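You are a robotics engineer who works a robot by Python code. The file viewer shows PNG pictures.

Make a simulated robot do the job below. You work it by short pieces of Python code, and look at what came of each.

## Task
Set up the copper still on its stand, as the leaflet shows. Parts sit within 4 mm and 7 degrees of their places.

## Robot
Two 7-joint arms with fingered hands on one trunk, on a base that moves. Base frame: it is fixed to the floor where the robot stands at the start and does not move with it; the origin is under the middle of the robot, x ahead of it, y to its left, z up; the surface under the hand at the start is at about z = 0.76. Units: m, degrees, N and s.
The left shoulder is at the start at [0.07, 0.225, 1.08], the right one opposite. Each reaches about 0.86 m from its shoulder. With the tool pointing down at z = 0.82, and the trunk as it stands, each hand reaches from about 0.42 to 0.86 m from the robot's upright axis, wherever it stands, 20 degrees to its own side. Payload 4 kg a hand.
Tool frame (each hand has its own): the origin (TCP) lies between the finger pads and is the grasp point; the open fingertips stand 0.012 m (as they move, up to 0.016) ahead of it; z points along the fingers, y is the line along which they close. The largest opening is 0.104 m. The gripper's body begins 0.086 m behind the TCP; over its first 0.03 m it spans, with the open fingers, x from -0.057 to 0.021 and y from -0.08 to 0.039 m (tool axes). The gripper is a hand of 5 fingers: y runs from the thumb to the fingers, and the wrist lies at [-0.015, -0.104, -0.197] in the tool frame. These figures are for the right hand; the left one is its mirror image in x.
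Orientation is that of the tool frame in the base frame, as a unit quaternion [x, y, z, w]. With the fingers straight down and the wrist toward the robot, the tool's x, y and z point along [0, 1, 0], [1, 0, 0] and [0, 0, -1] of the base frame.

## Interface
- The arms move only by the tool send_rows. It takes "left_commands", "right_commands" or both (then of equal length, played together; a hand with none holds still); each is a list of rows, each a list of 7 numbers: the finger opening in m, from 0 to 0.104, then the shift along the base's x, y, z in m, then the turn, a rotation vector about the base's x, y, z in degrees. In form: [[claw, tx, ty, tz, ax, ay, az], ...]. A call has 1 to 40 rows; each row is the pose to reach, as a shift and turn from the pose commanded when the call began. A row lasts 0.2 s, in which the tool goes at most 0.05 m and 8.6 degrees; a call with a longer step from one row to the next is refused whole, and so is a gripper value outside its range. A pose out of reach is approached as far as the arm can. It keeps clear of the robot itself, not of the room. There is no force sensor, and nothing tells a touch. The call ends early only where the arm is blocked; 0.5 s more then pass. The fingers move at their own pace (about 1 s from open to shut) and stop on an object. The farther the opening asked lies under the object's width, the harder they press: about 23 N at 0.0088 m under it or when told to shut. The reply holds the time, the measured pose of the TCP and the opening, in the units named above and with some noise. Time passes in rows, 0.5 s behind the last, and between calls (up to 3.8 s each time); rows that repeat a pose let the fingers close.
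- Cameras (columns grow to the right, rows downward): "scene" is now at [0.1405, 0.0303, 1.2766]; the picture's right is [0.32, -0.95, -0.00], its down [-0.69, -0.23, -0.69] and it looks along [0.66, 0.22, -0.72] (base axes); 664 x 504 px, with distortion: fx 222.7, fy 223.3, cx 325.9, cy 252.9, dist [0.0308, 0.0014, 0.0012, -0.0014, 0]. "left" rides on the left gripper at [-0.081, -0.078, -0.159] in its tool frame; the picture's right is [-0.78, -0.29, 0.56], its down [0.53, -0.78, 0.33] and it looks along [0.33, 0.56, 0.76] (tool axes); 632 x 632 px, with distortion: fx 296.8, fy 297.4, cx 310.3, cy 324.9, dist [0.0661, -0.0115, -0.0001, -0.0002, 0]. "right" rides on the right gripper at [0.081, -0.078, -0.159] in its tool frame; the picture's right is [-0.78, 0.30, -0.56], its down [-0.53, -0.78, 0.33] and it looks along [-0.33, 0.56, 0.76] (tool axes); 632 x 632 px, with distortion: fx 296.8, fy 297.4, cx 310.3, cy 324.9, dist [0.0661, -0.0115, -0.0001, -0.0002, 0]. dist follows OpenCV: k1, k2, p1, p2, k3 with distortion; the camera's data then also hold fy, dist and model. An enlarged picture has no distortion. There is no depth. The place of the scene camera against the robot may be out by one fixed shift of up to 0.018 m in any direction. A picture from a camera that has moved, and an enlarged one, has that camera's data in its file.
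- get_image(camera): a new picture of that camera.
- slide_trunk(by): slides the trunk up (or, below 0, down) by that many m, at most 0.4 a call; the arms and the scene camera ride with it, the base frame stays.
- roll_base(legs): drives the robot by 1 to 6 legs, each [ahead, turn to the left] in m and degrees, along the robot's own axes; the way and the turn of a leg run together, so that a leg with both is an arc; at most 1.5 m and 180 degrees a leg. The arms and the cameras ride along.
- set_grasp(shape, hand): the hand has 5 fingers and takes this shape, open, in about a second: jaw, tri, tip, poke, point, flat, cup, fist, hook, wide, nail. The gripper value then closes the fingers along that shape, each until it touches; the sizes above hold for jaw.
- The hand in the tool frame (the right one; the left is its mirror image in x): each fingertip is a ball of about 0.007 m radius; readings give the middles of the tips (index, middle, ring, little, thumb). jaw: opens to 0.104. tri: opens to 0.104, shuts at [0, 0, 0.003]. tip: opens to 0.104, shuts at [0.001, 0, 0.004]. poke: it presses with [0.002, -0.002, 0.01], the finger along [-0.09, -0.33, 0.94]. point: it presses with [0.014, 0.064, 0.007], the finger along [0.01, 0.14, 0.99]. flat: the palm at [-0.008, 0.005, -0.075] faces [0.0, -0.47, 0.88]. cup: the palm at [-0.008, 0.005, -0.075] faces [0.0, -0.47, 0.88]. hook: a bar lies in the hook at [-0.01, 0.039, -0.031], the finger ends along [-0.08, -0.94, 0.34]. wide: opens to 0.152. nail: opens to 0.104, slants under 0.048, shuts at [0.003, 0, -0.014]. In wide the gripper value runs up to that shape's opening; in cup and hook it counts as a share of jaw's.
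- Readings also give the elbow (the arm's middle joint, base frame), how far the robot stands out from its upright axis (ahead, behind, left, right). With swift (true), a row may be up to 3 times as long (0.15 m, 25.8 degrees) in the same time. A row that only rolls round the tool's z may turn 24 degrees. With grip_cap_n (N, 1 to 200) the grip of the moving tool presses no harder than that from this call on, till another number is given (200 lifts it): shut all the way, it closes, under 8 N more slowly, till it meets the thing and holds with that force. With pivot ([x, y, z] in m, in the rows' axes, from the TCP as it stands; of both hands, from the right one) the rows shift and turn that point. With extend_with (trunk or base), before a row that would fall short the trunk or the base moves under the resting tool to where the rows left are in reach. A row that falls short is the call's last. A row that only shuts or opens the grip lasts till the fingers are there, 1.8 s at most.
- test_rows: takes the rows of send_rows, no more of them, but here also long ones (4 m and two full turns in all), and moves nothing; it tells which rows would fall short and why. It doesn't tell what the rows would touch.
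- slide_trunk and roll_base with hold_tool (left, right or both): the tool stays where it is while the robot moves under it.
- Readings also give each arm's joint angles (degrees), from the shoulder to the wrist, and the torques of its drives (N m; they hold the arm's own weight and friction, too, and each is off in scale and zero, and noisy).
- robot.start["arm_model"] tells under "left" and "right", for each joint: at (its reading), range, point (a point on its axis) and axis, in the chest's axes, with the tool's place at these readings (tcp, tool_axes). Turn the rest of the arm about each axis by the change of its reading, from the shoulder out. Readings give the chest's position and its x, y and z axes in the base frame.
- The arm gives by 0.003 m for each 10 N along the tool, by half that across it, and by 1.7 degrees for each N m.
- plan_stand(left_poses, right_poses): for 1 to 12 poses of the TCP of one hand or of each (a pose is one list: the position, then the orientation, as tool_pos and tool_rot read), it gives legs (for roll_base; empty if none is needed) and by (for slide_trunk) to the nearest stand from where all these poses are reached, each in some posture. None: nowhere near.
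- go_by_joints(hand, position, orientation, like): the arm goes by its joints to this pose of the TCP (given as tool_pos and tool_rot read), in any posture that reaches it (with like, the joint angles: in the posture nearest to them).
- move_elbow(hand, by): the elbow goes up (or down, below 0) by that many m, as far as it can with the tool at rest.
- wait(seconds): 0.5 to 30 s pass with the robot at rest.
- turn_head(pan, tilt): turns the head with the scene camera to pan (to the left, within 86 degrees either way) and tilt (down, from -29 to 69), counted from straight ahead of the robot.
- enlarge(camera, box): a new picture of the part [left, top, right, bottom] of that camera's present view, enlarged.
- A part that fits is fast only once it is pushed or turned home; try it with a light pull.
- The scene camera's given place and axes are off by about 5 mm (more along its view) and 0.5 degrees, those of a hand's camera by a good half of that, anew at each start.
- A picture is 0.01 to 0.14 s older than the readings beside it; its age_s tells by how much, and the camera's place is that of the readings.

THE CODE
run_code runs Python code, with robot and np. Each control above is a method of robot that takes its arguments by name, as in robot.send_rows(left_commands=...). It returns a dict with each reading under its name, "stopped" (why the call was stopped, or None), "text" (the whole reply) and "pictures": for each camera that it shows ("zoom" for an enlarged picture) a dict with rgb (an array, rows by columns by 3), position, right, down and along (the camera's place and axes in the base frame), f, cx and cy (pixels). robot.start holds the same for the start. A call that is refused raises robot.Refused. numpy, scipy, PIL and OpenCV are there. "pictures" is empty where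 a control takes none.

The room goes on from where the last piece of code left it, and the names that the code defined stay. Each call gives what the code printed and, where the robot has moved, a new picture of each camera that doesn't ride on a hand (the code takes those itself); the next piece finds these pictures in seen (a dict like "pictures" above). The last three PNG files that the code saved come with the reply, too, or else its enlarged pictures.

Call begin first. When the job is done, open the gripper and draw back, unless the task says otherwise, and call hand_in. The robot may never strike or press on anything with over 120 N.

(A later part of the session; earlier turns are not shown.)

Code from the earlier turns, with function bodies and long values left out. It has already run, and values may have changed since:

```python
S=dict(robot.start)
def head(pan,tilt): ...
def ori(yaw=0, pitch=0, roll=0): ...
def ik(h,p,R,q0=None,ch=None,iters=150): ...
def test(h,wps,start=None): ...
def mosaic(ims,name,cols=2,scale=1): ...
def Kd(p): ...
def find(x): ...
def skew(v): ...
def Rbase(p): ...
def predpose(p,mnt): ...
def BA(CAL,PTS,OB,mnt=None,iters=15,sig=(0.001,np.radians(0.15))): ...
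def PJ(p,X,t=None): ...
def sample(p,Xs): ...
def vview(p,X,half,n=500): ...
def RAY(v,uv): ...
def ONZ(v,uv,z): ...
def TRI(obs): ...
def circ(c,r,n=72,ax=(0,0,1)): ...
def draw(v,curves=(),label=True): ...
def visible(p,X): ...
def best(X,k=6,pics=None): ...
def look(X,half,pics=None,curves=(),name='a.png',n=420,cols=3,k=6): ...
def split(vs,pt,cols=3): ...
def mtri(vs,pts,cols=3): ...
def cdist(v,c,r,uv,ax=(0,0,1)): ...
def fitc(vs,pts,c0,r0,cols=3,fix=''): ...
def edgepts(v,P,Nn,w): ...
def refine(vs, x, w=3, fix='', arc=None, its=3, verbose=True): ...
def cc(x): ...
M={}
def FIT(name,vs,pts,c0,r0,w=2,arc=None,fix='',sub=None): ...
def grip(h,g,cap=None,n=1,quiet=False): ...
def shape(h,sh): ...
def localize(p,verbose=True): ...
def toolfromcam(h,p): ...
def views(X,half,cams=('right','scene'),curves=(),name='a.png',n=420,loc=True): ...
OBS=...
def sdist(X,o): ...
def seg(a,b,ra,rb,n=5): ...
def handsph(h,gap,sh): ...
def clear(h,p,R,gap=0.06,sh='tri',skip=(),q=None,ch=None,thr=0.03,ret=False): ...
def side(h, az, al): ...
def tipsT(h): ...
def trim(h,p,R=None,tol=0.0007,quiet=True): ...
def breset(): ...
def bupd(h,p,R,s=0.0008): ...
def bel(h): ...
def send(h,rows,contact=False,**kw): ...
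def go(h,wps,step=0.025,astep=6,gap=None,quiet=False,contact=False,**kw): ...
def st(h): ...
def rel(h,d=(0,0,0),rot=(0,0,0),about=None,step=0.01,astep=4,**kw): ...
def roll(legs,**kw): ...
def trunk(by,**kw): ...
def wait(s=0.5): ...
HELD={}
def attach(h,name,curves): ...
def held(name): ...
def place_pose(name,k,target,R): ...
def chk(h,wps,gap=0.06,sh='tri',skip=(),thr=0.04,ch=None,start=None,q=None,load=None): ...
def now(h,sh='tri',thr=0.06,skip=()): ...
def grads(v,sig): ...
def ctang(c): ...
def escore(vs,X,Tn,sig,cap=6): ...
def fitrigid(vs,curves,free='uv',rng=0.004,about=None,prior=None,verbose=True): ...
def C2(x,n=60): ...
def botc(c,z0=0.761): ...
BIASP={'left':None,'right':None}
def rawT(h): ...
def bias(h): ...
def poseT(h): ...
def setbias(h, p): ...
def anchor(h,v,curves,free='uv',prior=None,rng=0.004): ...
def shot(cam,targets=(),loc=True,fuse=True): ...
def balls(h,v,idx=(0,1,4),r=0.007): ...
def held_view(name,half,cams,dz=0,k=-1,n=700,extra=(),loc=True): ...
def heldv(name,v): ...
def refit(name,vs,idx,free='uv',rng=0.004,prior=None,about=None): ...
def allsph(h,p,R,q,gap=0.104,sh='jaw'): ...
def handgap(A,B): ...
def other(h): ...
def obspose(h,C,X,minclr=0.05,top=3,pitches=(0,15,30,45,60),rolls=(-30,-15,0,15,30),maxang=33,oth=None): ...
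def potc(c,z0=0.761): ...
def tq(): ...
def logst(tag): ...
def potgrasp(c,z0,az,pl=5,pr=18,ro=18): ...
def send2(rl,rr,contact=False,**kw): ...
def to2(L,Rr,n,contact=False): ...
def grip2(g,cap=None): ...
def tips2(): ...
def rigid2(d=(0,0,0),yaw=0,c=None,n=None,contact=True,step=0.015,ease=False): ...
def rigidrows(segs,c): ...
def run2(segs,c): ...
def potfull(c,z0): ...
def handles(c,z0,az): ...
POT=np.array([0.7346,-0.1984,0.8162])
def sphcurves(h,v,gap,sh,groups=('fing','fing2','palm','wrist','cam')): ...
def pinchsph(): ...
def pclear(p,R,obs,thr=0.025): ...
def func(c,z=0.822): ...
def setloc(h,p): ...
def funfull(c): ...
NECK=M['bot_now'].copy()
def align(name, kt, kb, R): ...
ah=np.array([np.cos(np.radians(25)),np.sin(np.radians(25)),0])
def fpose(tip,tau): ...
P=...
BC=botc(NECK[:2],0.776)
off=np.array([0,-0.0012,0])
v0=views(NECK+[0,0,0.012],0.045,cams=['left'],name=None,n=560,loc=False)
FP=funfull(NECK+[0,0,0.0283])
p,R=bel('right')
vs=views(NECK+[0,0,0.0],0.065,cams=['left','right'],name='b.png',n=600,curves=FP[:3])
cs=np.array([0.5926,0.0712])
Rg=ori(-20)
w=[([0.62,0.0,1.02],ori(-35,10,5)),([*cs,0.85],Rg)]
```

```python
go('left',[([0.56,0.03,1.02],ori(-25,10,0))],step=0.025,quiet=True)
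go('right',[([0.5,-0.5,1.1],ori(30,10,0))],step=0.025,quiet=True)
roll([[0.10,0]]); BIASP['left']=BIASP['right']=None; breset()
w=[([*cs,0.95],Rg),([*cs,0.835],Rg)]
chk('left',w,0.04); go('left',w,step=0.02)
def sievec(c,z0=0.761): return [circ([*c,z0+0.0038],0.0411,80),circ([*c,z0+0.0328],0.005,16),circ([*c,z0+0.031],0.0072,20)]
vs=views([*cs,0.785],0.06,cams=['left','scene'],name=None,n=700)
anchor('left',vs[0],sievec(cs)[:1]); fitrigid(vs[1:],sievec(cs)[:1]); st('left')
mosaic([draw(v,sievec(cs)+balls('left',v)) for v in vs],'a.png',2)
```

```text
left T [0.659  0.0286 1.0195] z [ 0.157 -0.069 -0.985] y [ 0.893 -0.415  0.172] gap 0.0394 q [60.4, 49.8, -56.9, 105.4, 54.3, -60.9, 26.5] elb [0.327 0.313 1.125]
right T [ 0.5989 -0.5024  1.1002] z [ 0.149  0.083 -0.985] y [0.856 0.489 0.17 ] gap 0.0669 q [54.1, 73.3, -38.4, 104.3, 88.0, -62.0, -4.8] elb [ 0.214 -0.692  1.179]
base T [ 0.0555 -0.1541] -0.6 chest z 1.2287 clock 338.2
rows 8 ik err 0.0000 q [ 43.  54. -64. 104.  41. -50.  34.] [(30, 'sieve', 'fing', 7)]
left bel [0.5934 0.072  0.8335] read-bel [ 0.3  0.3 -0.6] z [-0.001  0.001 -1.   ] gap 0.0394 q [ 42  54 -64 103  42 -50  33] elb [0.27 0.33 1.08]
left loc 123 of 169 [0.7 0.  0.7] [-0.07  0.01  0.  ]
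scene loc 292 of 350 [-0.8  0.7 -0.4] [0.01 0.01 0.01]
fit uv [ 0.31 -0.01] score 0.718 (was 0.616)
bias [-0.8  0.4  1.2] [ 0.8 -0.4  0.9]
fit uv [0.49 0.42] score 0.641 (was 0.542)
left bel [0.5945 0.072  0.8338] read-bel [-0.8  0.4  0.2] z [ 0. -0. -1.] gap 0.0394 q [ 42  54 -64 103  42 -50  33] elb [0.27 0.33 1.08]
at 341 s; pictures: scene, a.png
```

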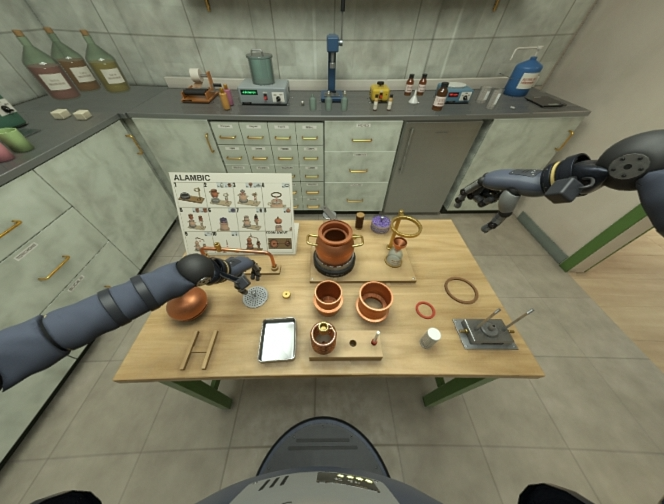

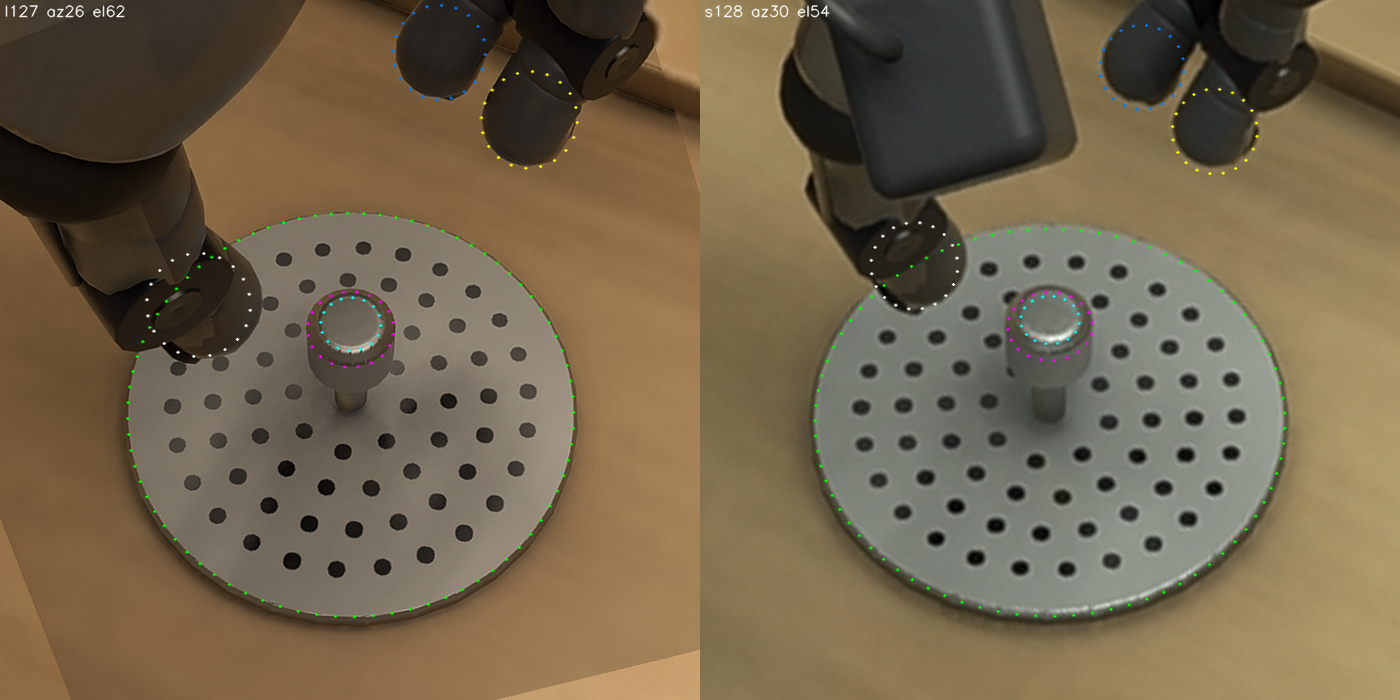

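```python
pg=np.array([*cs,0.7902])-0.0005*Rg[:,1]
go('left',[(pg,Rg)],step=0.01)
grip('left',0.022,cap=8); grip('left',0.0); wait(0.6); print(S['left_finger_gap'],S['left_fingertips'])
attach('left','sieve',sievec(cs)+[np.array([[*cs,0.794]]),np.array([[*cs,0.761]])])
rel('left',[0,0,0.05],step=0.008)
vs=held_view('sieve',0.06,['left','scene'],dz=0.015)
```

```text
left bel [0.5919 0.0711 0.7907] read-bel [-1.1 -1.   2. ] z [-0. -0. -1.] gap 0.0394 q [ 39  51 -65  99  37 -46  34] elb [0.27 0.32 1.06]
gap 0.0235 [[-0.0092, 0.0179, 0.0027], [0.0094, 0.0171, 0.0045], [0.0253, -0.0069, -0.0554], [0.0369, -0.0076, -0.0615], [0.0004, -0.0192, 0.003]]
gap 0.0085 [[-0.009, 0.008, 0.0042], [0.0094, 0.0106, 0.0036], [0.0247, -0.0069, -0.0595], [0.0361, -0.0069, -0.0666], [0.0001, -0.0121, 0.0018]]
0.0074 [[-0.0092, 0.0072, 0.0041], [0.0094, 0.0106, 0.0036], [0.0243, -0.006, -0.0627], [0.0357, -0.0064, -0.0682], [0.0001, -0.0121, 0.0018]]
left bel [0.592  0.0709 0.8413] read-bel [ 0.3 -0.6  1.6] z [ 0.     0.001 -1.   ] gap 0.0074 q [ 42  54 -62 105  41 -52  34] elb [0.27 0.33 1.08]
left loc 127 of 175 [ 0.3 -0.3  0.9] [-0.03 -0.01  0.09]
scene loc 282 of 339 [-0.7  0.6 -0.3] [0.01 0.01 0.01]
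at 348 s; pictures: scene, a.png
```

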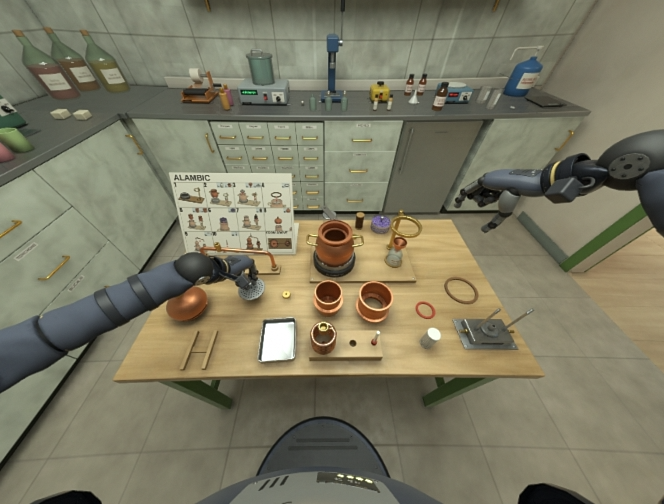

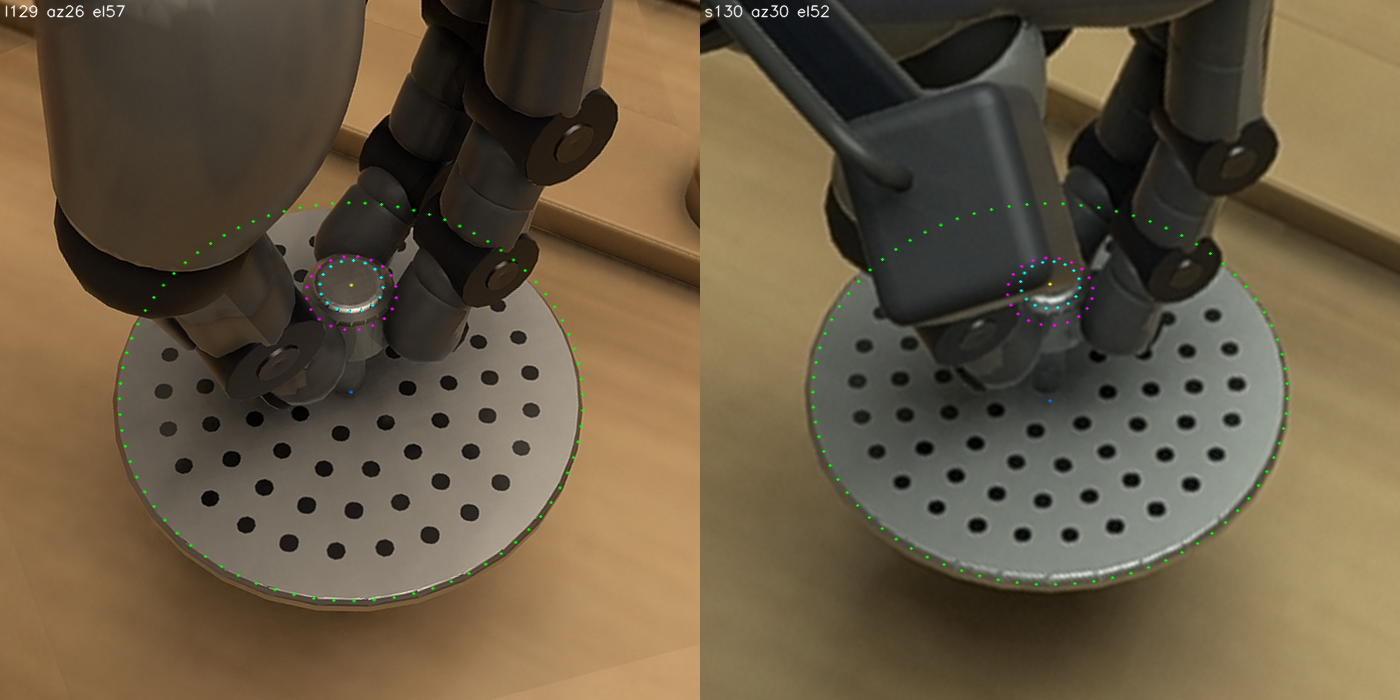

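```python
OBS.pop('sieve',None)
refit('sieve',vs[:1],[0,1],'uv',rng=0.002)
Rp=ori(-25); tgt=np.array([0.7341,-0.1985,0.9036])
pp=place_pose('sieve',4,tgt,Rp)
w=[([0.6,0.06,1.0],Rg),(pp+[0,0,0.07],Rp),(pp+[0,0,0.035],Rp)]
chk('left',w,0.01,load='sieve'); print(test('left',w+[(pp,Rp)]))
go('left',w,step=0.02)
OBR=(np.array([0.66,-0.42,1.04]),ori(62,15,0))
chk('right',[OBR],0.06,'tip'); print(handgap(allsph('right',*OBR,ik('right',*OBR)[0]),allsph('left',*bel('left'),S['left_joint angles'])))
go('right',[OBR],step=0.025)
PC=potc(POT[:2],POT[2])
vs=held_view('sieve',0.075,['left','right','scene'],dz=0.0,n=560,extra=PC)
```

```text
fit uv [-0.11  0.44] score 0.475 (was 0.375)
rows 18 ik err 0.0000 q [ 76.   8. -76.  63.  53. -61.  32.] [(10, 'pot', 'LOAD', 17), (28, 'pot', 'fing', 17)]
every row is in reach
left fingertips at the last pose, as now bent (base frame): [[0.762, 0.061, 0.928], [0.766, 0.078, 0.928], [0.753, 0.097, 0.997], [0.753, 0.108, 1.001], [0.744, 0.071, 0.93]]
left bel [ 0.7338 -0.1989  0.9675] read-bel [ 0.2  0.1 -0.5] z [ 0.002 -0.001 -1.   ] gap 0.0071 q [ 70   6 -66  63  46 -66  28] elb [0.43 0.09 1.12]
rows 4 ik err 0.0000 q [ 56.  50. -39.  80. 101. -71. -47.] []
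0.11865050355273438
right bel [ 0.6614 -0.4198  1.0396] read-bel [ 0.5  0.1 -0.1] z [ 0.121  0.232 -0.965] gap 0.0669 q [ 56  50 -40  80 102 -70 -47] elb [ 0.31 -0.63  1.12]
left loc 119 of 158 [-0.9  0.4  0.4] [-0.01 -0.03 -0.04]
right loc 102 of 142 [ 1.  -0.9  0.2] [-0.01 -0.06 -0.  ]
scene loc 226 of 276 [-0.7  0.3 -0.3] [ 0.   -0.01  0.01]
at 355 s; pictures: scene, a.png
```

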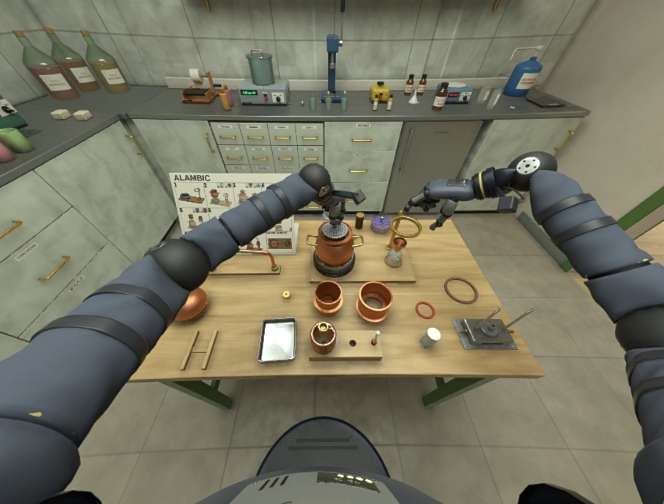

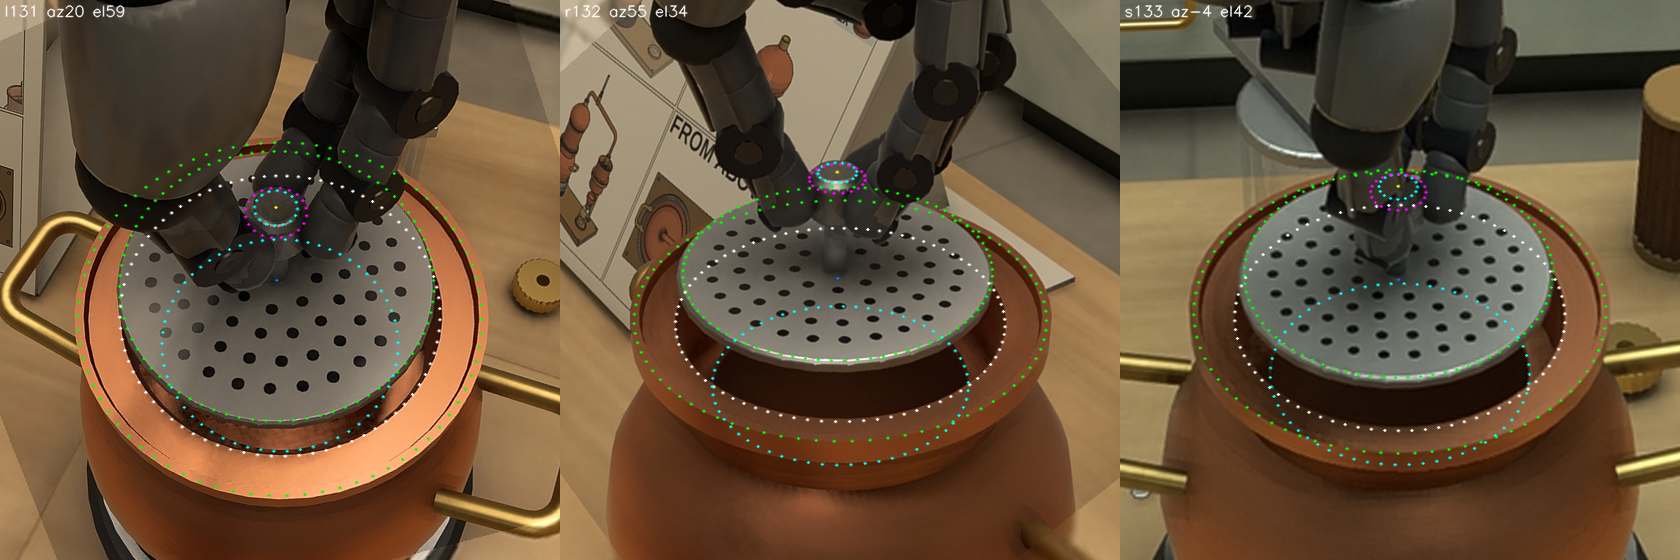

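```python
def measure(name,vs,tcurves,idx,kb,kt,free='uvzab',rng=0.002,prior=(3,3,2,2,2),show=True,cols=None):
    h,cs=HELD[name]
    for v in vs:
        if tcurves is not None: anchor(h if v['cam']==h else 'none',v,tcurves,rng=0.002,prior=[2,2])
    own=[v for v in vs if v['cam']==h]; p,R=own[0]['pic']['tool'] if own else bel(h)
    W=[c@R.T+p for c in cs]
    x,F=fitrigid(vs,[W[i] for i in idx],free,rng,about=W[idx[0]].mean(0),prior=list(prior)[:len(free)]); W=[F(c) for c in W]
    HELD[name]=(h,[(c-p)@R for c in W])
    b=W[kb].mean(0); a=W[kt].mean(0)-b; a/=np.linalg.norm(a); print('ref',b,'tilt',np.degrees(a[:2]).round(2))
    if show: mosaic([draw(v,[W[i] for i in idx]+[W[kb]]+list(tcurves or [])) for v in vs],'a.png',cols or min(3,len(vs)))
    return b,a
b,a=measure('sieve',vs,PC[:2],[0,1],4,3); print(b-tgt)
```

```text
fit uv [-0.72 -0.14] score 0.382 (was 0.337)
bias [-0.2  0.3  0.5] [0.5 0.8 0.2]
fit uv [0.39 0.25] score 0.383 (was 0.343)
fit uv [0.51 0.02] score 0.449 (was 0.410)
fit uvzab [-1.1   0.11 -0.45 -0.1   1.33] score 0.525 (was 0.432)
ref [ 0.7333 -0.1976  0.938 ] tilt [1.16 0.16]
[-0.0008  0.0009  0.0344]
at 355 s; pictures: a.png
```

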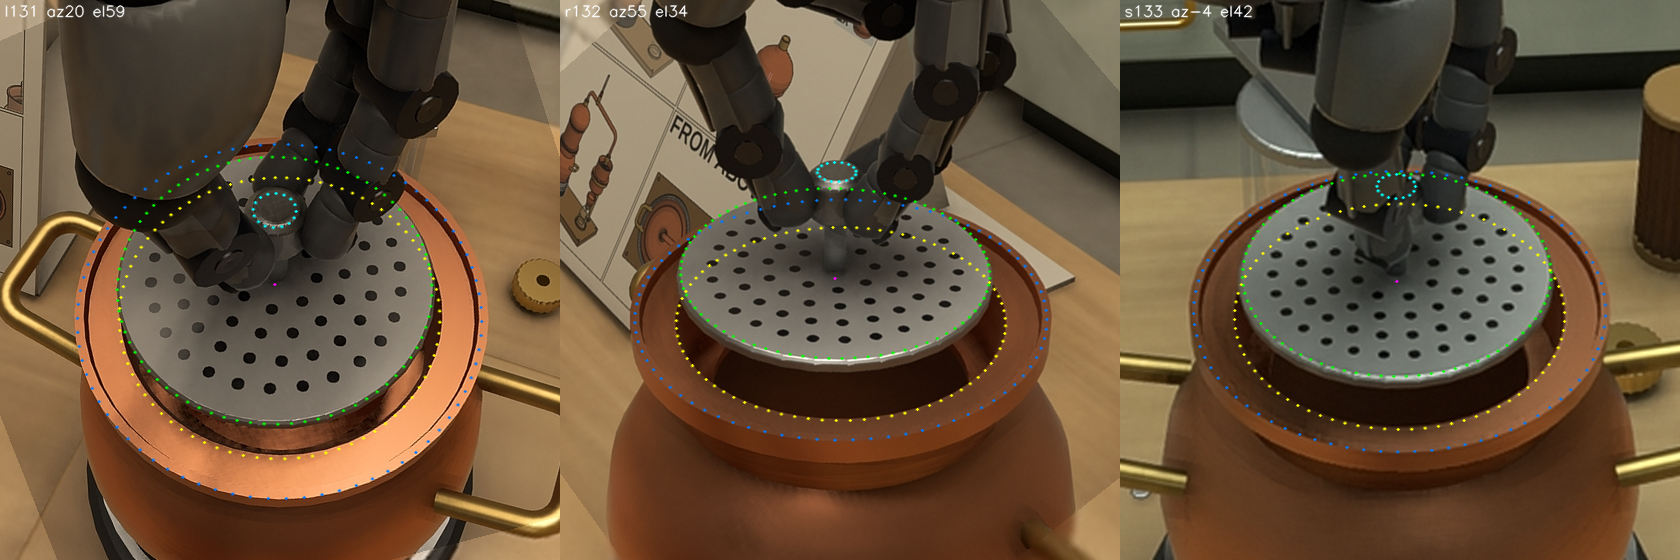

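```python
def correct(h,b,a,tgt,dz,contact=False,**kw):
    r=np.degrees(np.cross(a,[0,0,1.])); d=np.array(tgt)+[0,0,dz]-b
    return rel(h,d,r,about=b,contact=contact,**kw)
correct('left',b,a,tgt+[0.0003,0,0],0.028,step=0.005)
rel('left',[0,0,-0.022],step=0.004)
rel('left',[0,0,-0.0058],step=0.002,contact=True)
grip('left',0.02); grip('left',0.034)
rel('left',[0,0,0.05],step=0.01)
SC=sievec(POT[:2],0.9036)
vs=views([*POT[:2],0.92],0.07,cams=['left','right','scene'],name=None,n=560)
for v in vs: anchor('none',v,PC[:2],rng=0.002,prior=[2,2])
x,F=fitrigid(vs,SC,'uvz',rng=0.002)
mosaic([draw(v,[F(c) for c in SC]) for v in vs],'a.png',3)
```

```text
left bel [ 0.7342 -0.1992  0.9616] read-bel [-0.1 -0.4 -1.3] z [ 0.019  0.004 -1.   ] gap 0.0071 q [ 70   6 -67  63  44 -65  29] elb [0.44 0.08 1.12]
left bel [ 0.7341 -0.1994  0.9393] read-bel [-0.2 -1.3 -1.4] z [ 0.017  0.006 -1.   ] gap 0.0058 q [ 68   6 -68  62  43 -63  29] elb [0.43 0.08 1.11]
left bel [ 0.7341 -0.1994  0.9335] read-bel [-1.2 -1.3  1.5] z [ 0.017  0.006 -1.   ] gap 0.006 q [ 67   5 -68  62  42 -62  29] elb [0.43 0.08 1.11]
gap 0.0207 [[-0.0093, 0.0171, 0.0034], [0.0089, 0.0174, 0.004], [0.0252, -0.0066, -0.0553], [0.036, -0.0081, -0.0626], [0.0006, -0.0183, 0.0033]]
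gap 0.0337 [[-0.0089, 0.0246, 0.0033], [0.0087, 0.0246, 0.0034], [0.0256, -0.0078, -0.0547], [0.0364, -0.0078, -0.0619], [-0.0001, -0.025, 0.0026]]
left bel [ 0.7343 -0.1994  0.9834] read-bel [ 0.3  0.2 -0.4] z [ 0.017  0.005 -1.   ] gap 0.034 q [ 72   6 -67  64  46 -67  30] elb [0.44 0.09 1.13]
left loc 130 of 173 [-0.6  0.6  0.3] [ 0.01 -0.    0.12]
right loc 107 of 140 [ 0.9 -0.3  0.1] [ 0.01  0.03 -0.06]
scene loc 205 of 252 [-0.6  0.6 -0.6] [0.01 0.   0.01]
fit uv [ 0.88 -1.56] score 0.427 (was 0.386)
fit uv [0.56 0.87] score 0.475 (was 0.380)
fit uv [0.76 0.2 ] score 0.458 (was 0.439)
fit uvz [-0.63 -0.68  1.44] score 0.420 (was 0.389)
at 362 s; pictures: scene, a.png
```

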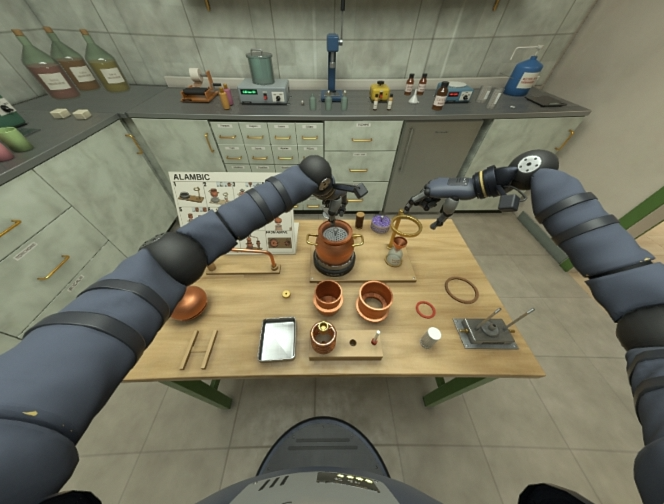

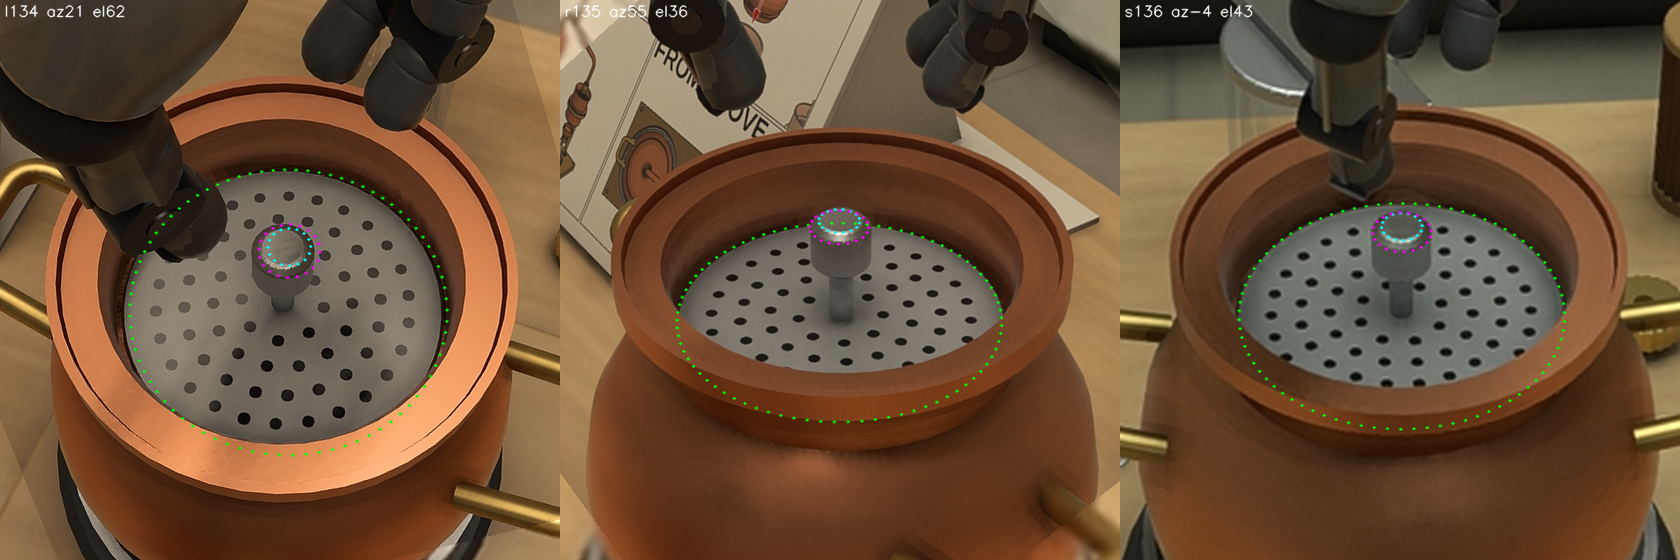

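```python
for v in vs: anchor('none',v,PC[:1],rng=0.003)
a=refine(vs,[*POT[:2],0.9256,0.0447],w=2)
b=refine(vs,[*a[:2],0.9285,0.0568],w=2,fix='uv')
c=refine(vs,[*a[:2],b[2],0.0545],w=2,fix='uvz',arc='far')
d=refine(vs,[*a[:2],a[2],0.0545],w=2,fix='uvz',arc='far')
POTC=[C2(a,90),C2(b,90)]; POTC[0]=POTC[0]-[*(a[:2]-POT[:2]),0]; POTC[1]=POTC[1]-[*(a[:2]-POT[:2]),0]
mosaic([draw(v,[C2(x) for x in (a,b,c,d)]) for v in vs],'b.png',3)
OBL=(np.array([0.64,0.0,1.06]),ori(-60,15,0))
go('left',[([0.72,-0.18,1.04],ori(-30,5)),OBL],step=0.025)
cg=M['gas_out'][:2]
shape('right','nail'); grip('right',0.02)
for yaw,ang in [(0,0),(0,180),(30,30),(30,210),(60,60),(60,240)]:
    pg=np.array([*(cg+0.0485*np.array([np.cos(np.radians(ang)),np.sin(np.radians(ang))])),0.754]); print(yaw,ang,end=' ')
    clear('right',pg,ori(yaw),0.02,'nail',skip=['table'],thr=0.06)
```

```text
fit uv [-0.41  1.27] score 0.725 (was 0.387)
fit uv [0.78 0.22] score 0.632 (was 0.509)
fit uv [ 0.5  -0.02] score 0.604 (was 0.529)
ref [ 0.7347 -0.1983  0.9256  0.0449] inl 0.89
ref [ 0.7347 -0.1983  0.9286  0.0569] inl 0.80
ref [ 0.7347 -0.1983  0.9286  0.0544] inl 0.46
ref [ 0.7347 -0.1983  0.9256  0.0538] inl 0.46
left bel [ 0.6397 -0.001   1.0601] read-bel [-0.2 -0.6  0. ] z [ 0.133 -0.225 -0.965] gap 0.034 q [ 60  48 -49  96  91 -60 -24] elb [0.33 0.31 1.13]
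gap 0.0199 [[0.0029, 0.0171, -0.0138], [-0.0087, -0.0043, -0.0474], [-0.0254, -0.0073, -0.055], [-0.0376, -0.0079, -0.0621], [0.0013, -0.0166, -0.0159]]
0 0 ik err 0.0000 0.0 [ 36.  48. -44.  56.  65. -36.  -5.] elb [ 0.27 -0.62  1.05] [(14, 'rods', 'fore')]
0 180 ik err 0.0000 0.0 [ 20.  65. -45.  80.  58. -28.  16.] elb [ 0.18 -0.67  1.09] [(-33, 'rods', 'wrist'), (-6, 'fbase', 'fing')]
30 30 ik err 0.0000 0.0 [ 37.  41. -27.  44.  81. -53. -58.] elb [ 0.29 -0.59  1.04] [(12, 'rods', 'fore')]
30 210 ik err 0.0000 0.0 [ 18.  51. -17.  59.  87. -53. -59.] elb [ 0.2  -0.63  1.04] [(-24, 'rods', 'cam'), (3, 'fbase', 'fing')]
60 60 ik err 0.0000 0.0 [ 48.  35. -27.  23.  85. -72. -96.] elb [ 0.34 -0.56  1.06] [(18, 'rods', 'cam')]
60 240 ik err 0.0097 1.6 [  56.   38.  -20.    3.   79.  -77. -115.] elb [ 0.35 -0.58  1.1 ] [(-8, 'rods', 'cam'), (38, 'fbase', 'fing')]
at 369 s; pictures: scene, b.png
```

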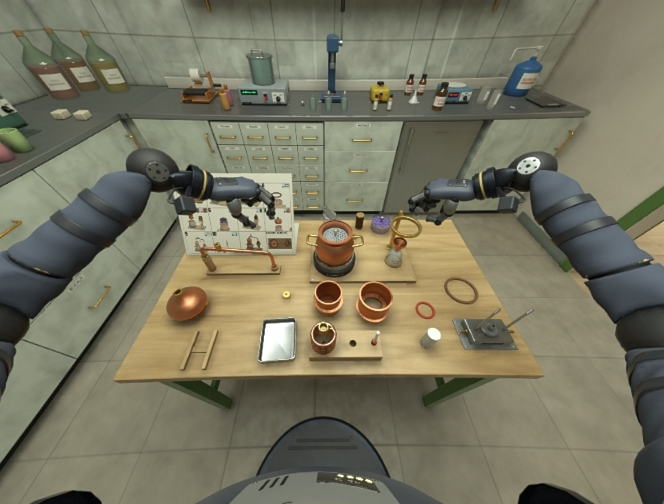

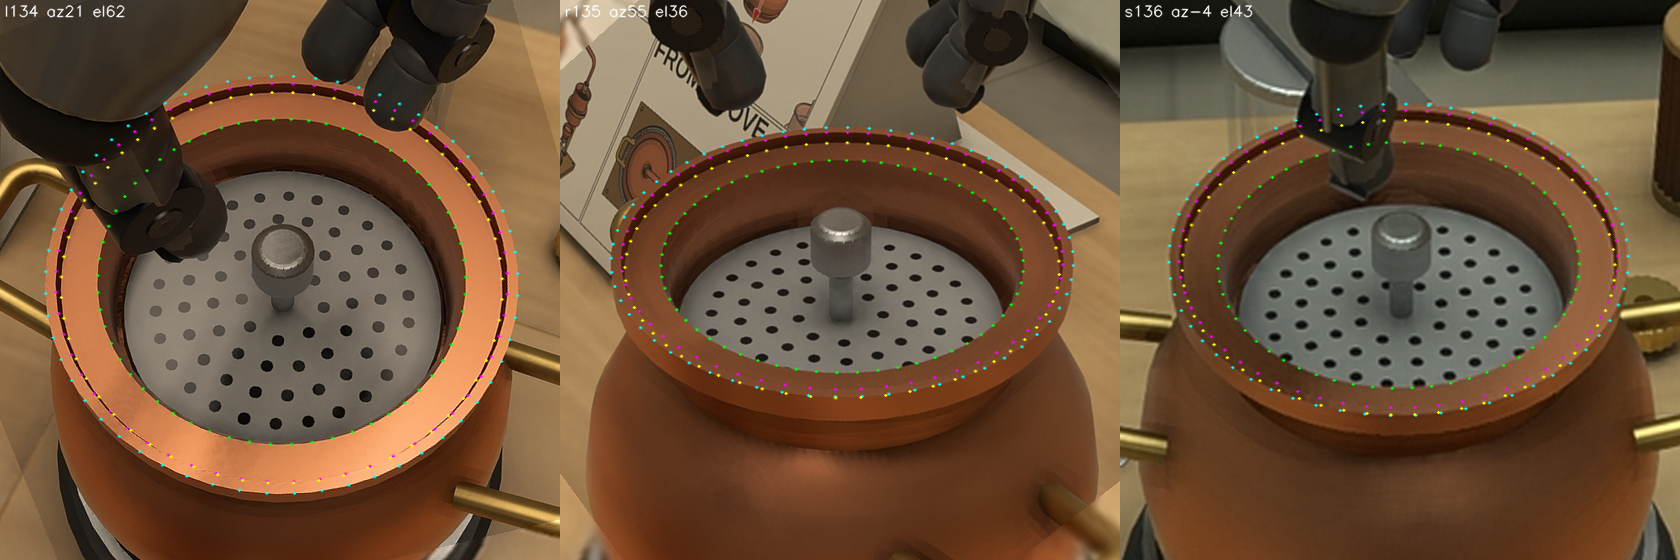

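```python
OBS['knob']=(0.7346,-0.1984,0.0075,0.9,0.937)
go('right',[([0.62,-0.45,1.08],ori(70,5,0))],quiet=True)
roll([[0,-56.3],[0.246,0],[0,52]]); BIASP['left']=BIASP['right']=None; breset()
for yaw in [70,80,90]:
    ang=yaw+180; pg=np.array([*(cg+0.0485*np.array([np.cos(np.radians(ang)),np.sin(np.radians(ang))])),0.754]); print(yaw,ang,end=' ')
    clear('right',pg,ori(yaw),0.02,'nail',skip=['table'],thr=0.07)
head(-15,55)
```

```text
left T [ 0.7819 -0.2441  1.0598] z [ 0.117 -0.234 -0.965] y [ 0.428 -0.865  0.262] gap 0.034 q [60.2, 47.8, -48.6, 96.3, 90.8, -60.7, -23.3] elb [0.497 0.08  1.124]
right T [ 0.731  -0.6906  1.0789] z [ 0.04   0.077 -0.996] y [0.397 0.914 0.086] gap 0.0199 q [63.5, 53.5, -41.5, 82.0, 101.7, -85.4, -47.7] elb [ 0.412 -0.856  1.151]
base T [ 0.1851 -0.3525] -4.0 chest z 1.2307 clock 376.8
70 250 ik err 0.0000 0.0 [ 16.  56. -38.  90.  91. -55. -68.] elb [ 0.29 -0.85  1.05] [(17, 'rods', 'cam'), (53, 'fbase', 'fing')]
80 260 ik err 0.0000 0.0 [ 21.  53. -40.  85.  94. -64. -79.] elb [ 0.31 -0.85  1.04] [(44, 'rods', 'cam'), (68, 'fbase', 'fing')]
90 270 ik err 0.0000 0.0 [ 27.  51. -45.  79.  96. -70. -89.] elb [ 0.34 -0.84  1.04] [(70, 'rods', 'cam')]
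at 378 s; pictures: scene
```

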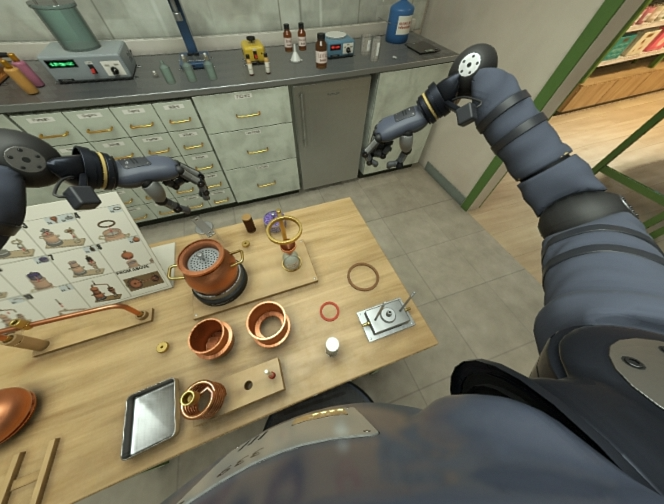

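```python
OBL=(np.array([0.68,-0.02,1.08]),ori(-65,15,0))
go('left',[OBL],quiet=True)
Rg=ori(85); pc=np.array([*cg,0])-0.0485*Rg[:,1]
pg=pc-0.002*Rg[:,0]+[0,0,0.753]
w=[(pg+[0.04,0,0.25],Rg),(pg+[0,0,0.035],Rg)]
chk('right',w+[(pg,Rg)],0.02,'nail',skip=['table']); print(test('right',w+[(pg,Rg)]))
go('right',w,step=0.02); now('right','nail',skip=['table'])
def gasc(c,z0=0.761): return [circ([*c,z0+0.0044],0.0528,90),circ([*c,z0+0.0044],0.0443,90)]
vs=views([*(cg-0.015*Rg[:2,1]),0.775],0.075,cams=['right','scene'],name=None,n=700)
anchor('right',vs[0],gasc(cg)); fitrigid(vs[1:],gasc(cg)); st('right')
mosaic([draw(v,gasc(cg)+balls('right',v,(0,4))) for v in vs],'a.png',2)
```

```text
rows 14 ik err 0.0000 q [ 28.  53. -48.  81.  98. -64. -85.] []
every row is in reach
right fingertips at the last pose, as now bent (base frame): [[0.805, -0.409, 0.767], [0.822, -0.426, 0.8], [0.838, -0.425, 0.808], [0.85, -0.424, 0.815], [0.815, -0.442, 0.769]]
right bel [ 0.6115 -0.6823  0.7884] read-bel [0.3 0.1 0.1] z [-0.001  0.    -1.   ] gap 0.0199 q [ 29  56 -48  86  99 -66 -80] elb [ 0.32 -0.86  1.07]
ik err 0.0000 0.0 [ 29.  56. -48.  86.  99. -66. -80.] elb [ 0.33 -0.86  1.07] []
right loc 11 of 25 [0.6 0.8 1.3] [ 0.08 -0.02 -0.06]
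scene loc 146 of 211 [-0.7  1.3 -0.6] [0.02 0.   0.02]
fit uv [-1.27  0.55] score 0.550 (was 0.259)
bias [2.2 0.4 1.2] [1.2 0.3 1.2]
fit uv [0.49 0.77] score 0.613 (was 0.372)
right bel [ 0.613  -0.682   0.7897] read-bel [ 0.5  0.  -0. ] z [-0.003  0.002 -1.   ] gap 0.0199 q [ 29  56 -48  86  99 -66 -80] elb [ 0.32 -0.86  1.07]
at 384 s; pictures: scene, a.png
```

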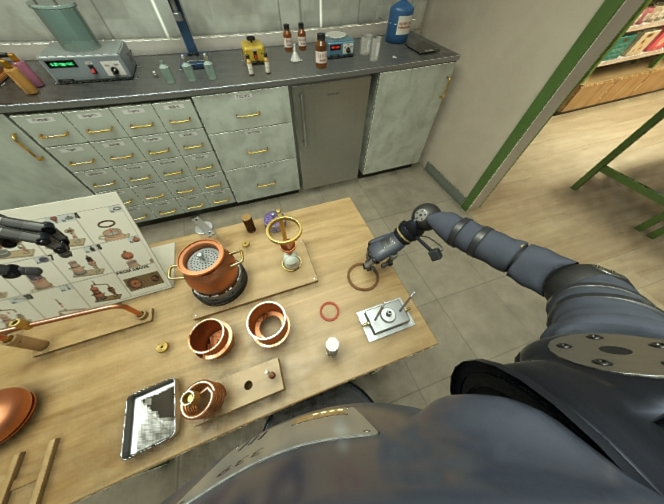

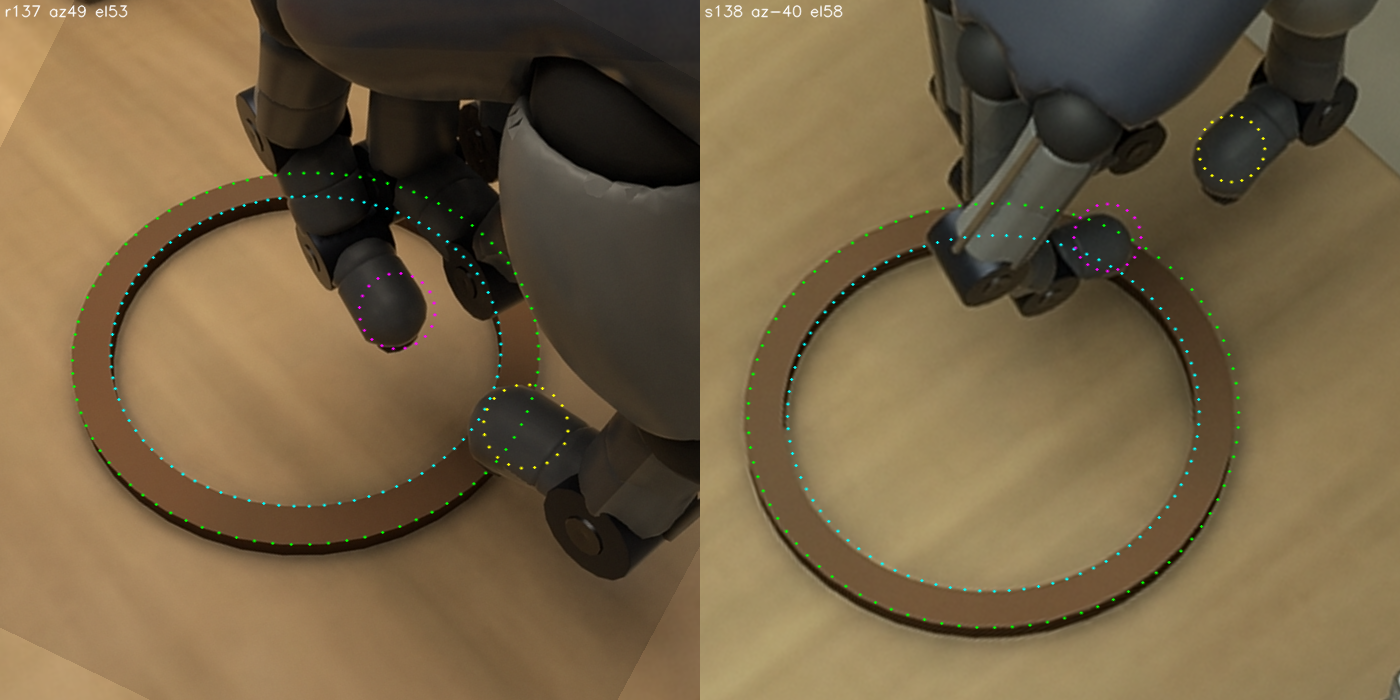

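```python
go('right',[(pg+[0,0,0.008],Rg)],step=0.008)
go('right',[(pg+[0,0,0.0003],Rg)],step=0.003,contact=True); print(S['right_fingertips'],S['right_joint torques'])
v0=views(pc+[0,0,0.765],0.04,cams=['right','scene'],name=None,n=560,loc=False)
grip('right',0.0,cap=5); wait(0.6); print(S['right_finger_gap'],S['right_fingertips'])
v1=views(pc+[0,0,0.765],0.04,cams=['right','scene'],name=None,n=560,loc=False)
mosaic([draw(v) for v in v0+v1],'b.png',2)
attach('right','gas',gasc(cg)+[np.array([[*cg,0.771]]),np.array([[*cg,0.761]])])
rel('right',[0,0,0.024],step=0.008)
vs=held_view('gas',0.075,['right','scene'])
```

```text
right bel [ 0.611  -0.6826  0.7608] read-bel [ 0.8 -0.3 -0.9] z [-0.002  0.    -1.   ] gap 0.0199 q [ 28  54 -48  82  98 -65 -84] elb [ 0.33 -0.85  1.06]
right bel [ 0.6108 -0.6826  0.7533] read-bel [0.6 0.3 1.8] z [-0.  0. -1.] gap 0.0206 q [ 27  54 -48  82  98 -64 -85] elb [ 0.33 -0.85  1.05]
[[0.0029, 0.0171, -0.0138], [-0.0087, -0.0043, -0.0474], [-0.0254, -0.0073, -0.055], [-0.0379, -0.0089, -0.0618], [0.0025, -0.0183, -0.0154]] [10.48, 8.79, 5.93, 4.15, 0.27, -0.08, -0.12]
gap 0.0101 [[0.0026, 0.0101, -0.0139], [-0.0087, -0.0043, -0.0474], [-0.0254, -0.0073, -0.055], [-0.0379, -0.0089, -0.0618], [0.0022, -0.0131, -0.0155]]
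0.0046 [[0.0046, 0.0069, -0.0135], [-0.0088, -0.0041, -0.0496], [-0.0245, -0.0067, -0.0578], [-0.0358, -0.0075, -0.0639], [0.0022, -0.0114, -0.0148]]
right bel [ 0.6108 -0.6822  0.7776] read-bel [-1.4  0.6 -0.8] z [ 0.005 -0.003 -1.   ] gap 0.0026 q [ 29  56 -49  86  99 -64 -82] elb [ 0.32 -0.86  1.07]
right loc 15 of 21 [-0.1  0.3 -0.2] [ 0.   -0.03 -0.02]
scene loc 171 of 230 [-0.6  1.3 -0.6] [ 0.02  0.01 -0.  ]
at 389 s; pictures: scene, b.png, a.png
```

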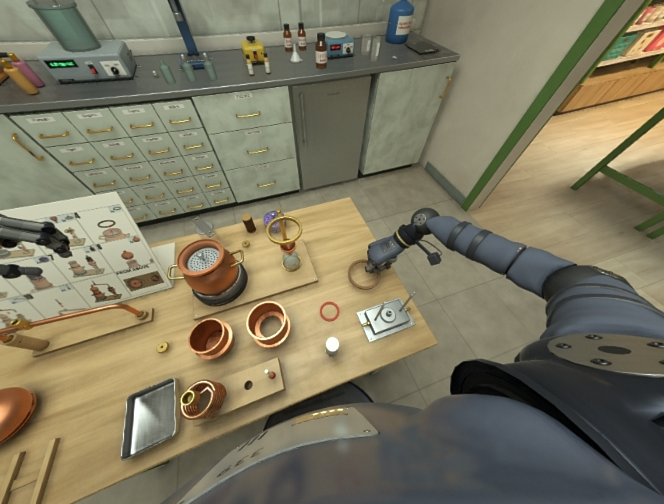

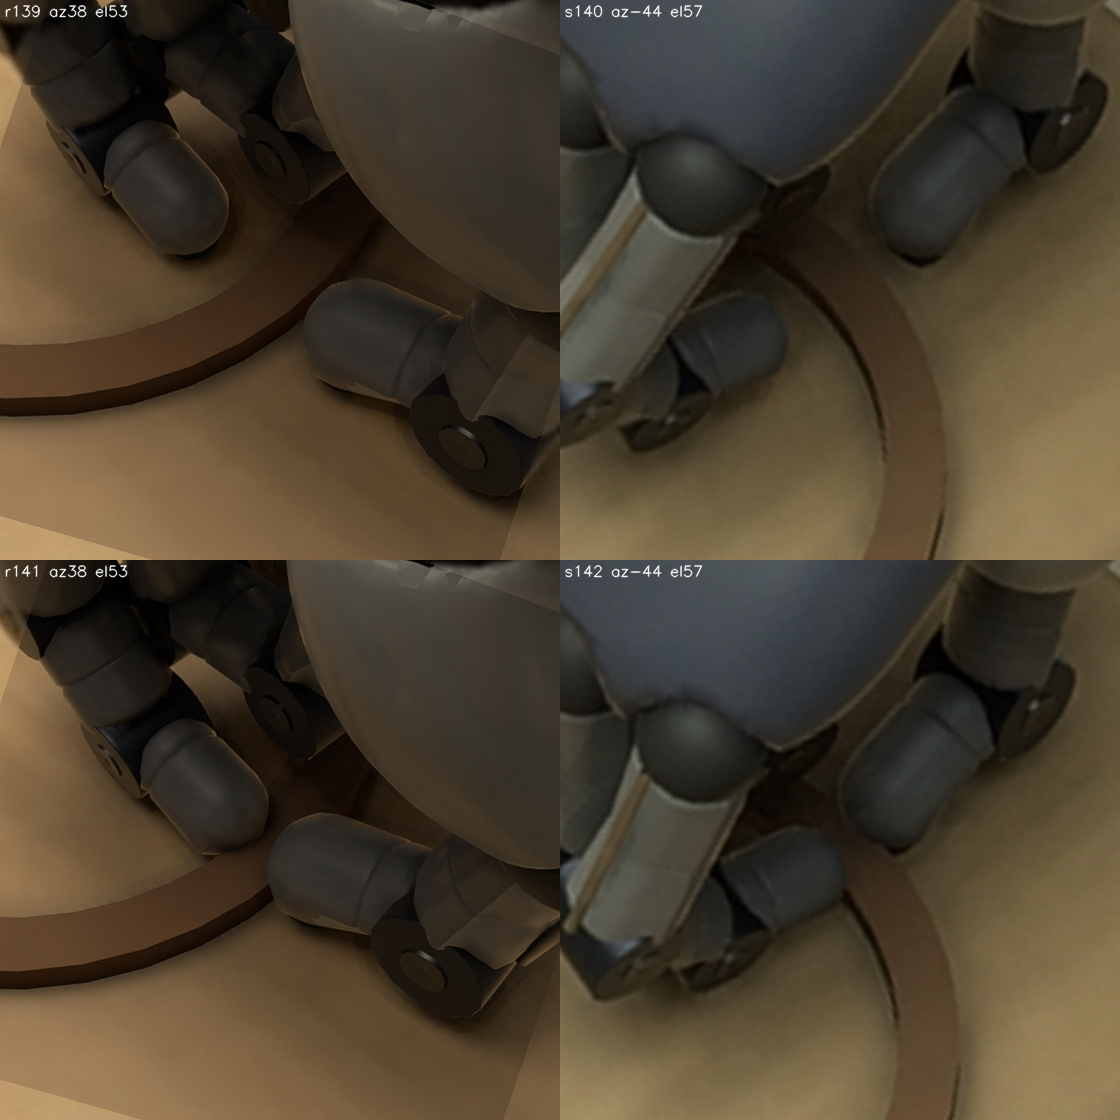

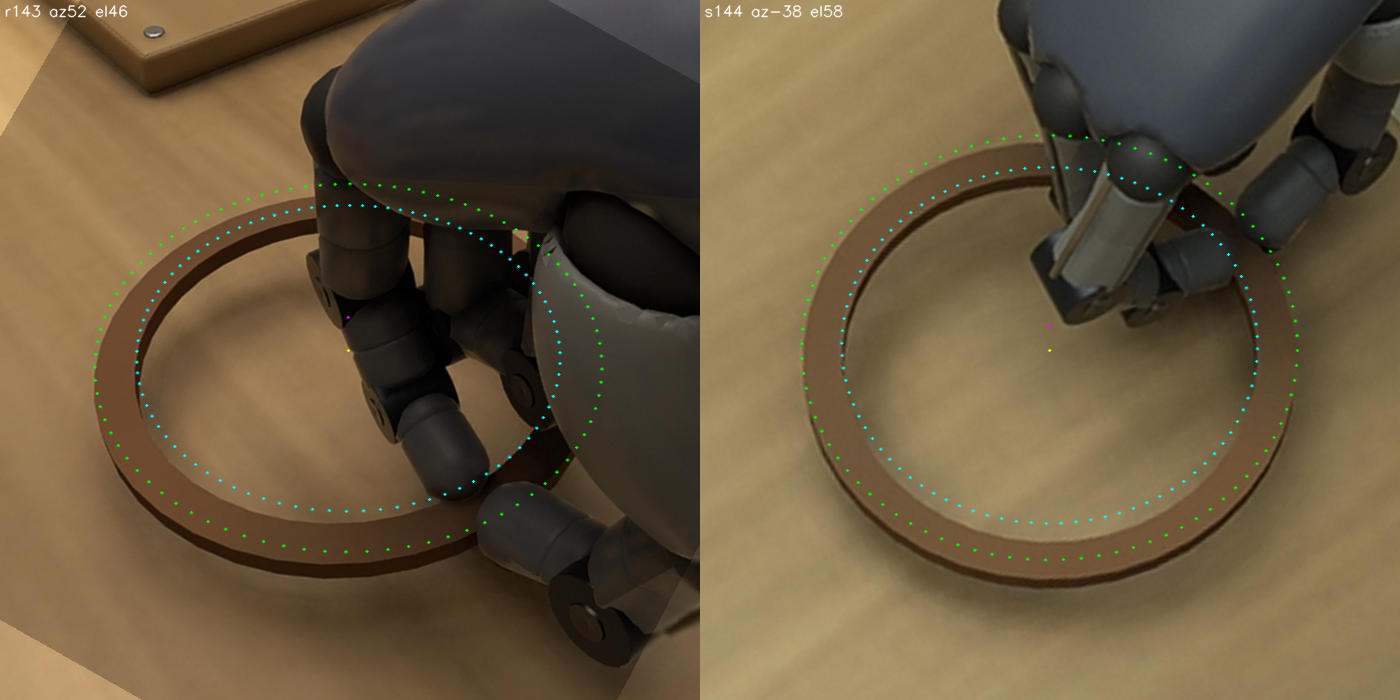

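```python
b,a=measure('gas',vs,None,[0,1],3,2,rng=0.005,prior=(6,6,6,8,8))
wait(2); print(S['right_finger_gap'],S['right_fingertips'])
vs=held_view('gas',0.075,['right','scene'])
b,a=measure('gas',vs,None,[0,1],3,2,rng=0.003,prior=(6,6,6,8,8)); st('right')
```

```text
fit uvzab [-3.53  2.68  0.6   1.09  0.43] score 0.301 (was 0.101)
ref [ 0.609  -0.6308  0.7851] tilt [ 0.35 -1.  ]
0.0022 [[0.0045, 0.0074, -0.0136], [-0.0088, -0.0026, -0.0569], [-0.0251, -0.0056, -0.0639], [-0.0369, -0.0065, -0.069], [0.0022, -0.0116, -0.0146]]
right loc 8 of 17 [-0.2 -0.1 -1. ] [-0.01  0.02 -0.03]
scene loc 174 of 236 [-0.6  1.4 -0.6] [0.02 0.02 0.  ]
fit uvzab [-1.13 -0.29  0.28  1.06 -4.37] score 0.294 (was 0.160)
ref [ 0.6085 -0.6313  0.7856] tilt [-4.01 -2.12]
right bel [ 0.611  -0.6822  0.7774] read-bel [-1.4  0.5 -0.8] z [ 0.006 -0.003 -1.   ] gap 0.0022 q [ 29  56 -49  86  99 -64 -82] elb [ 0.33 -0.86  1.06]
at 391 s; pictures: scene, a.png
```

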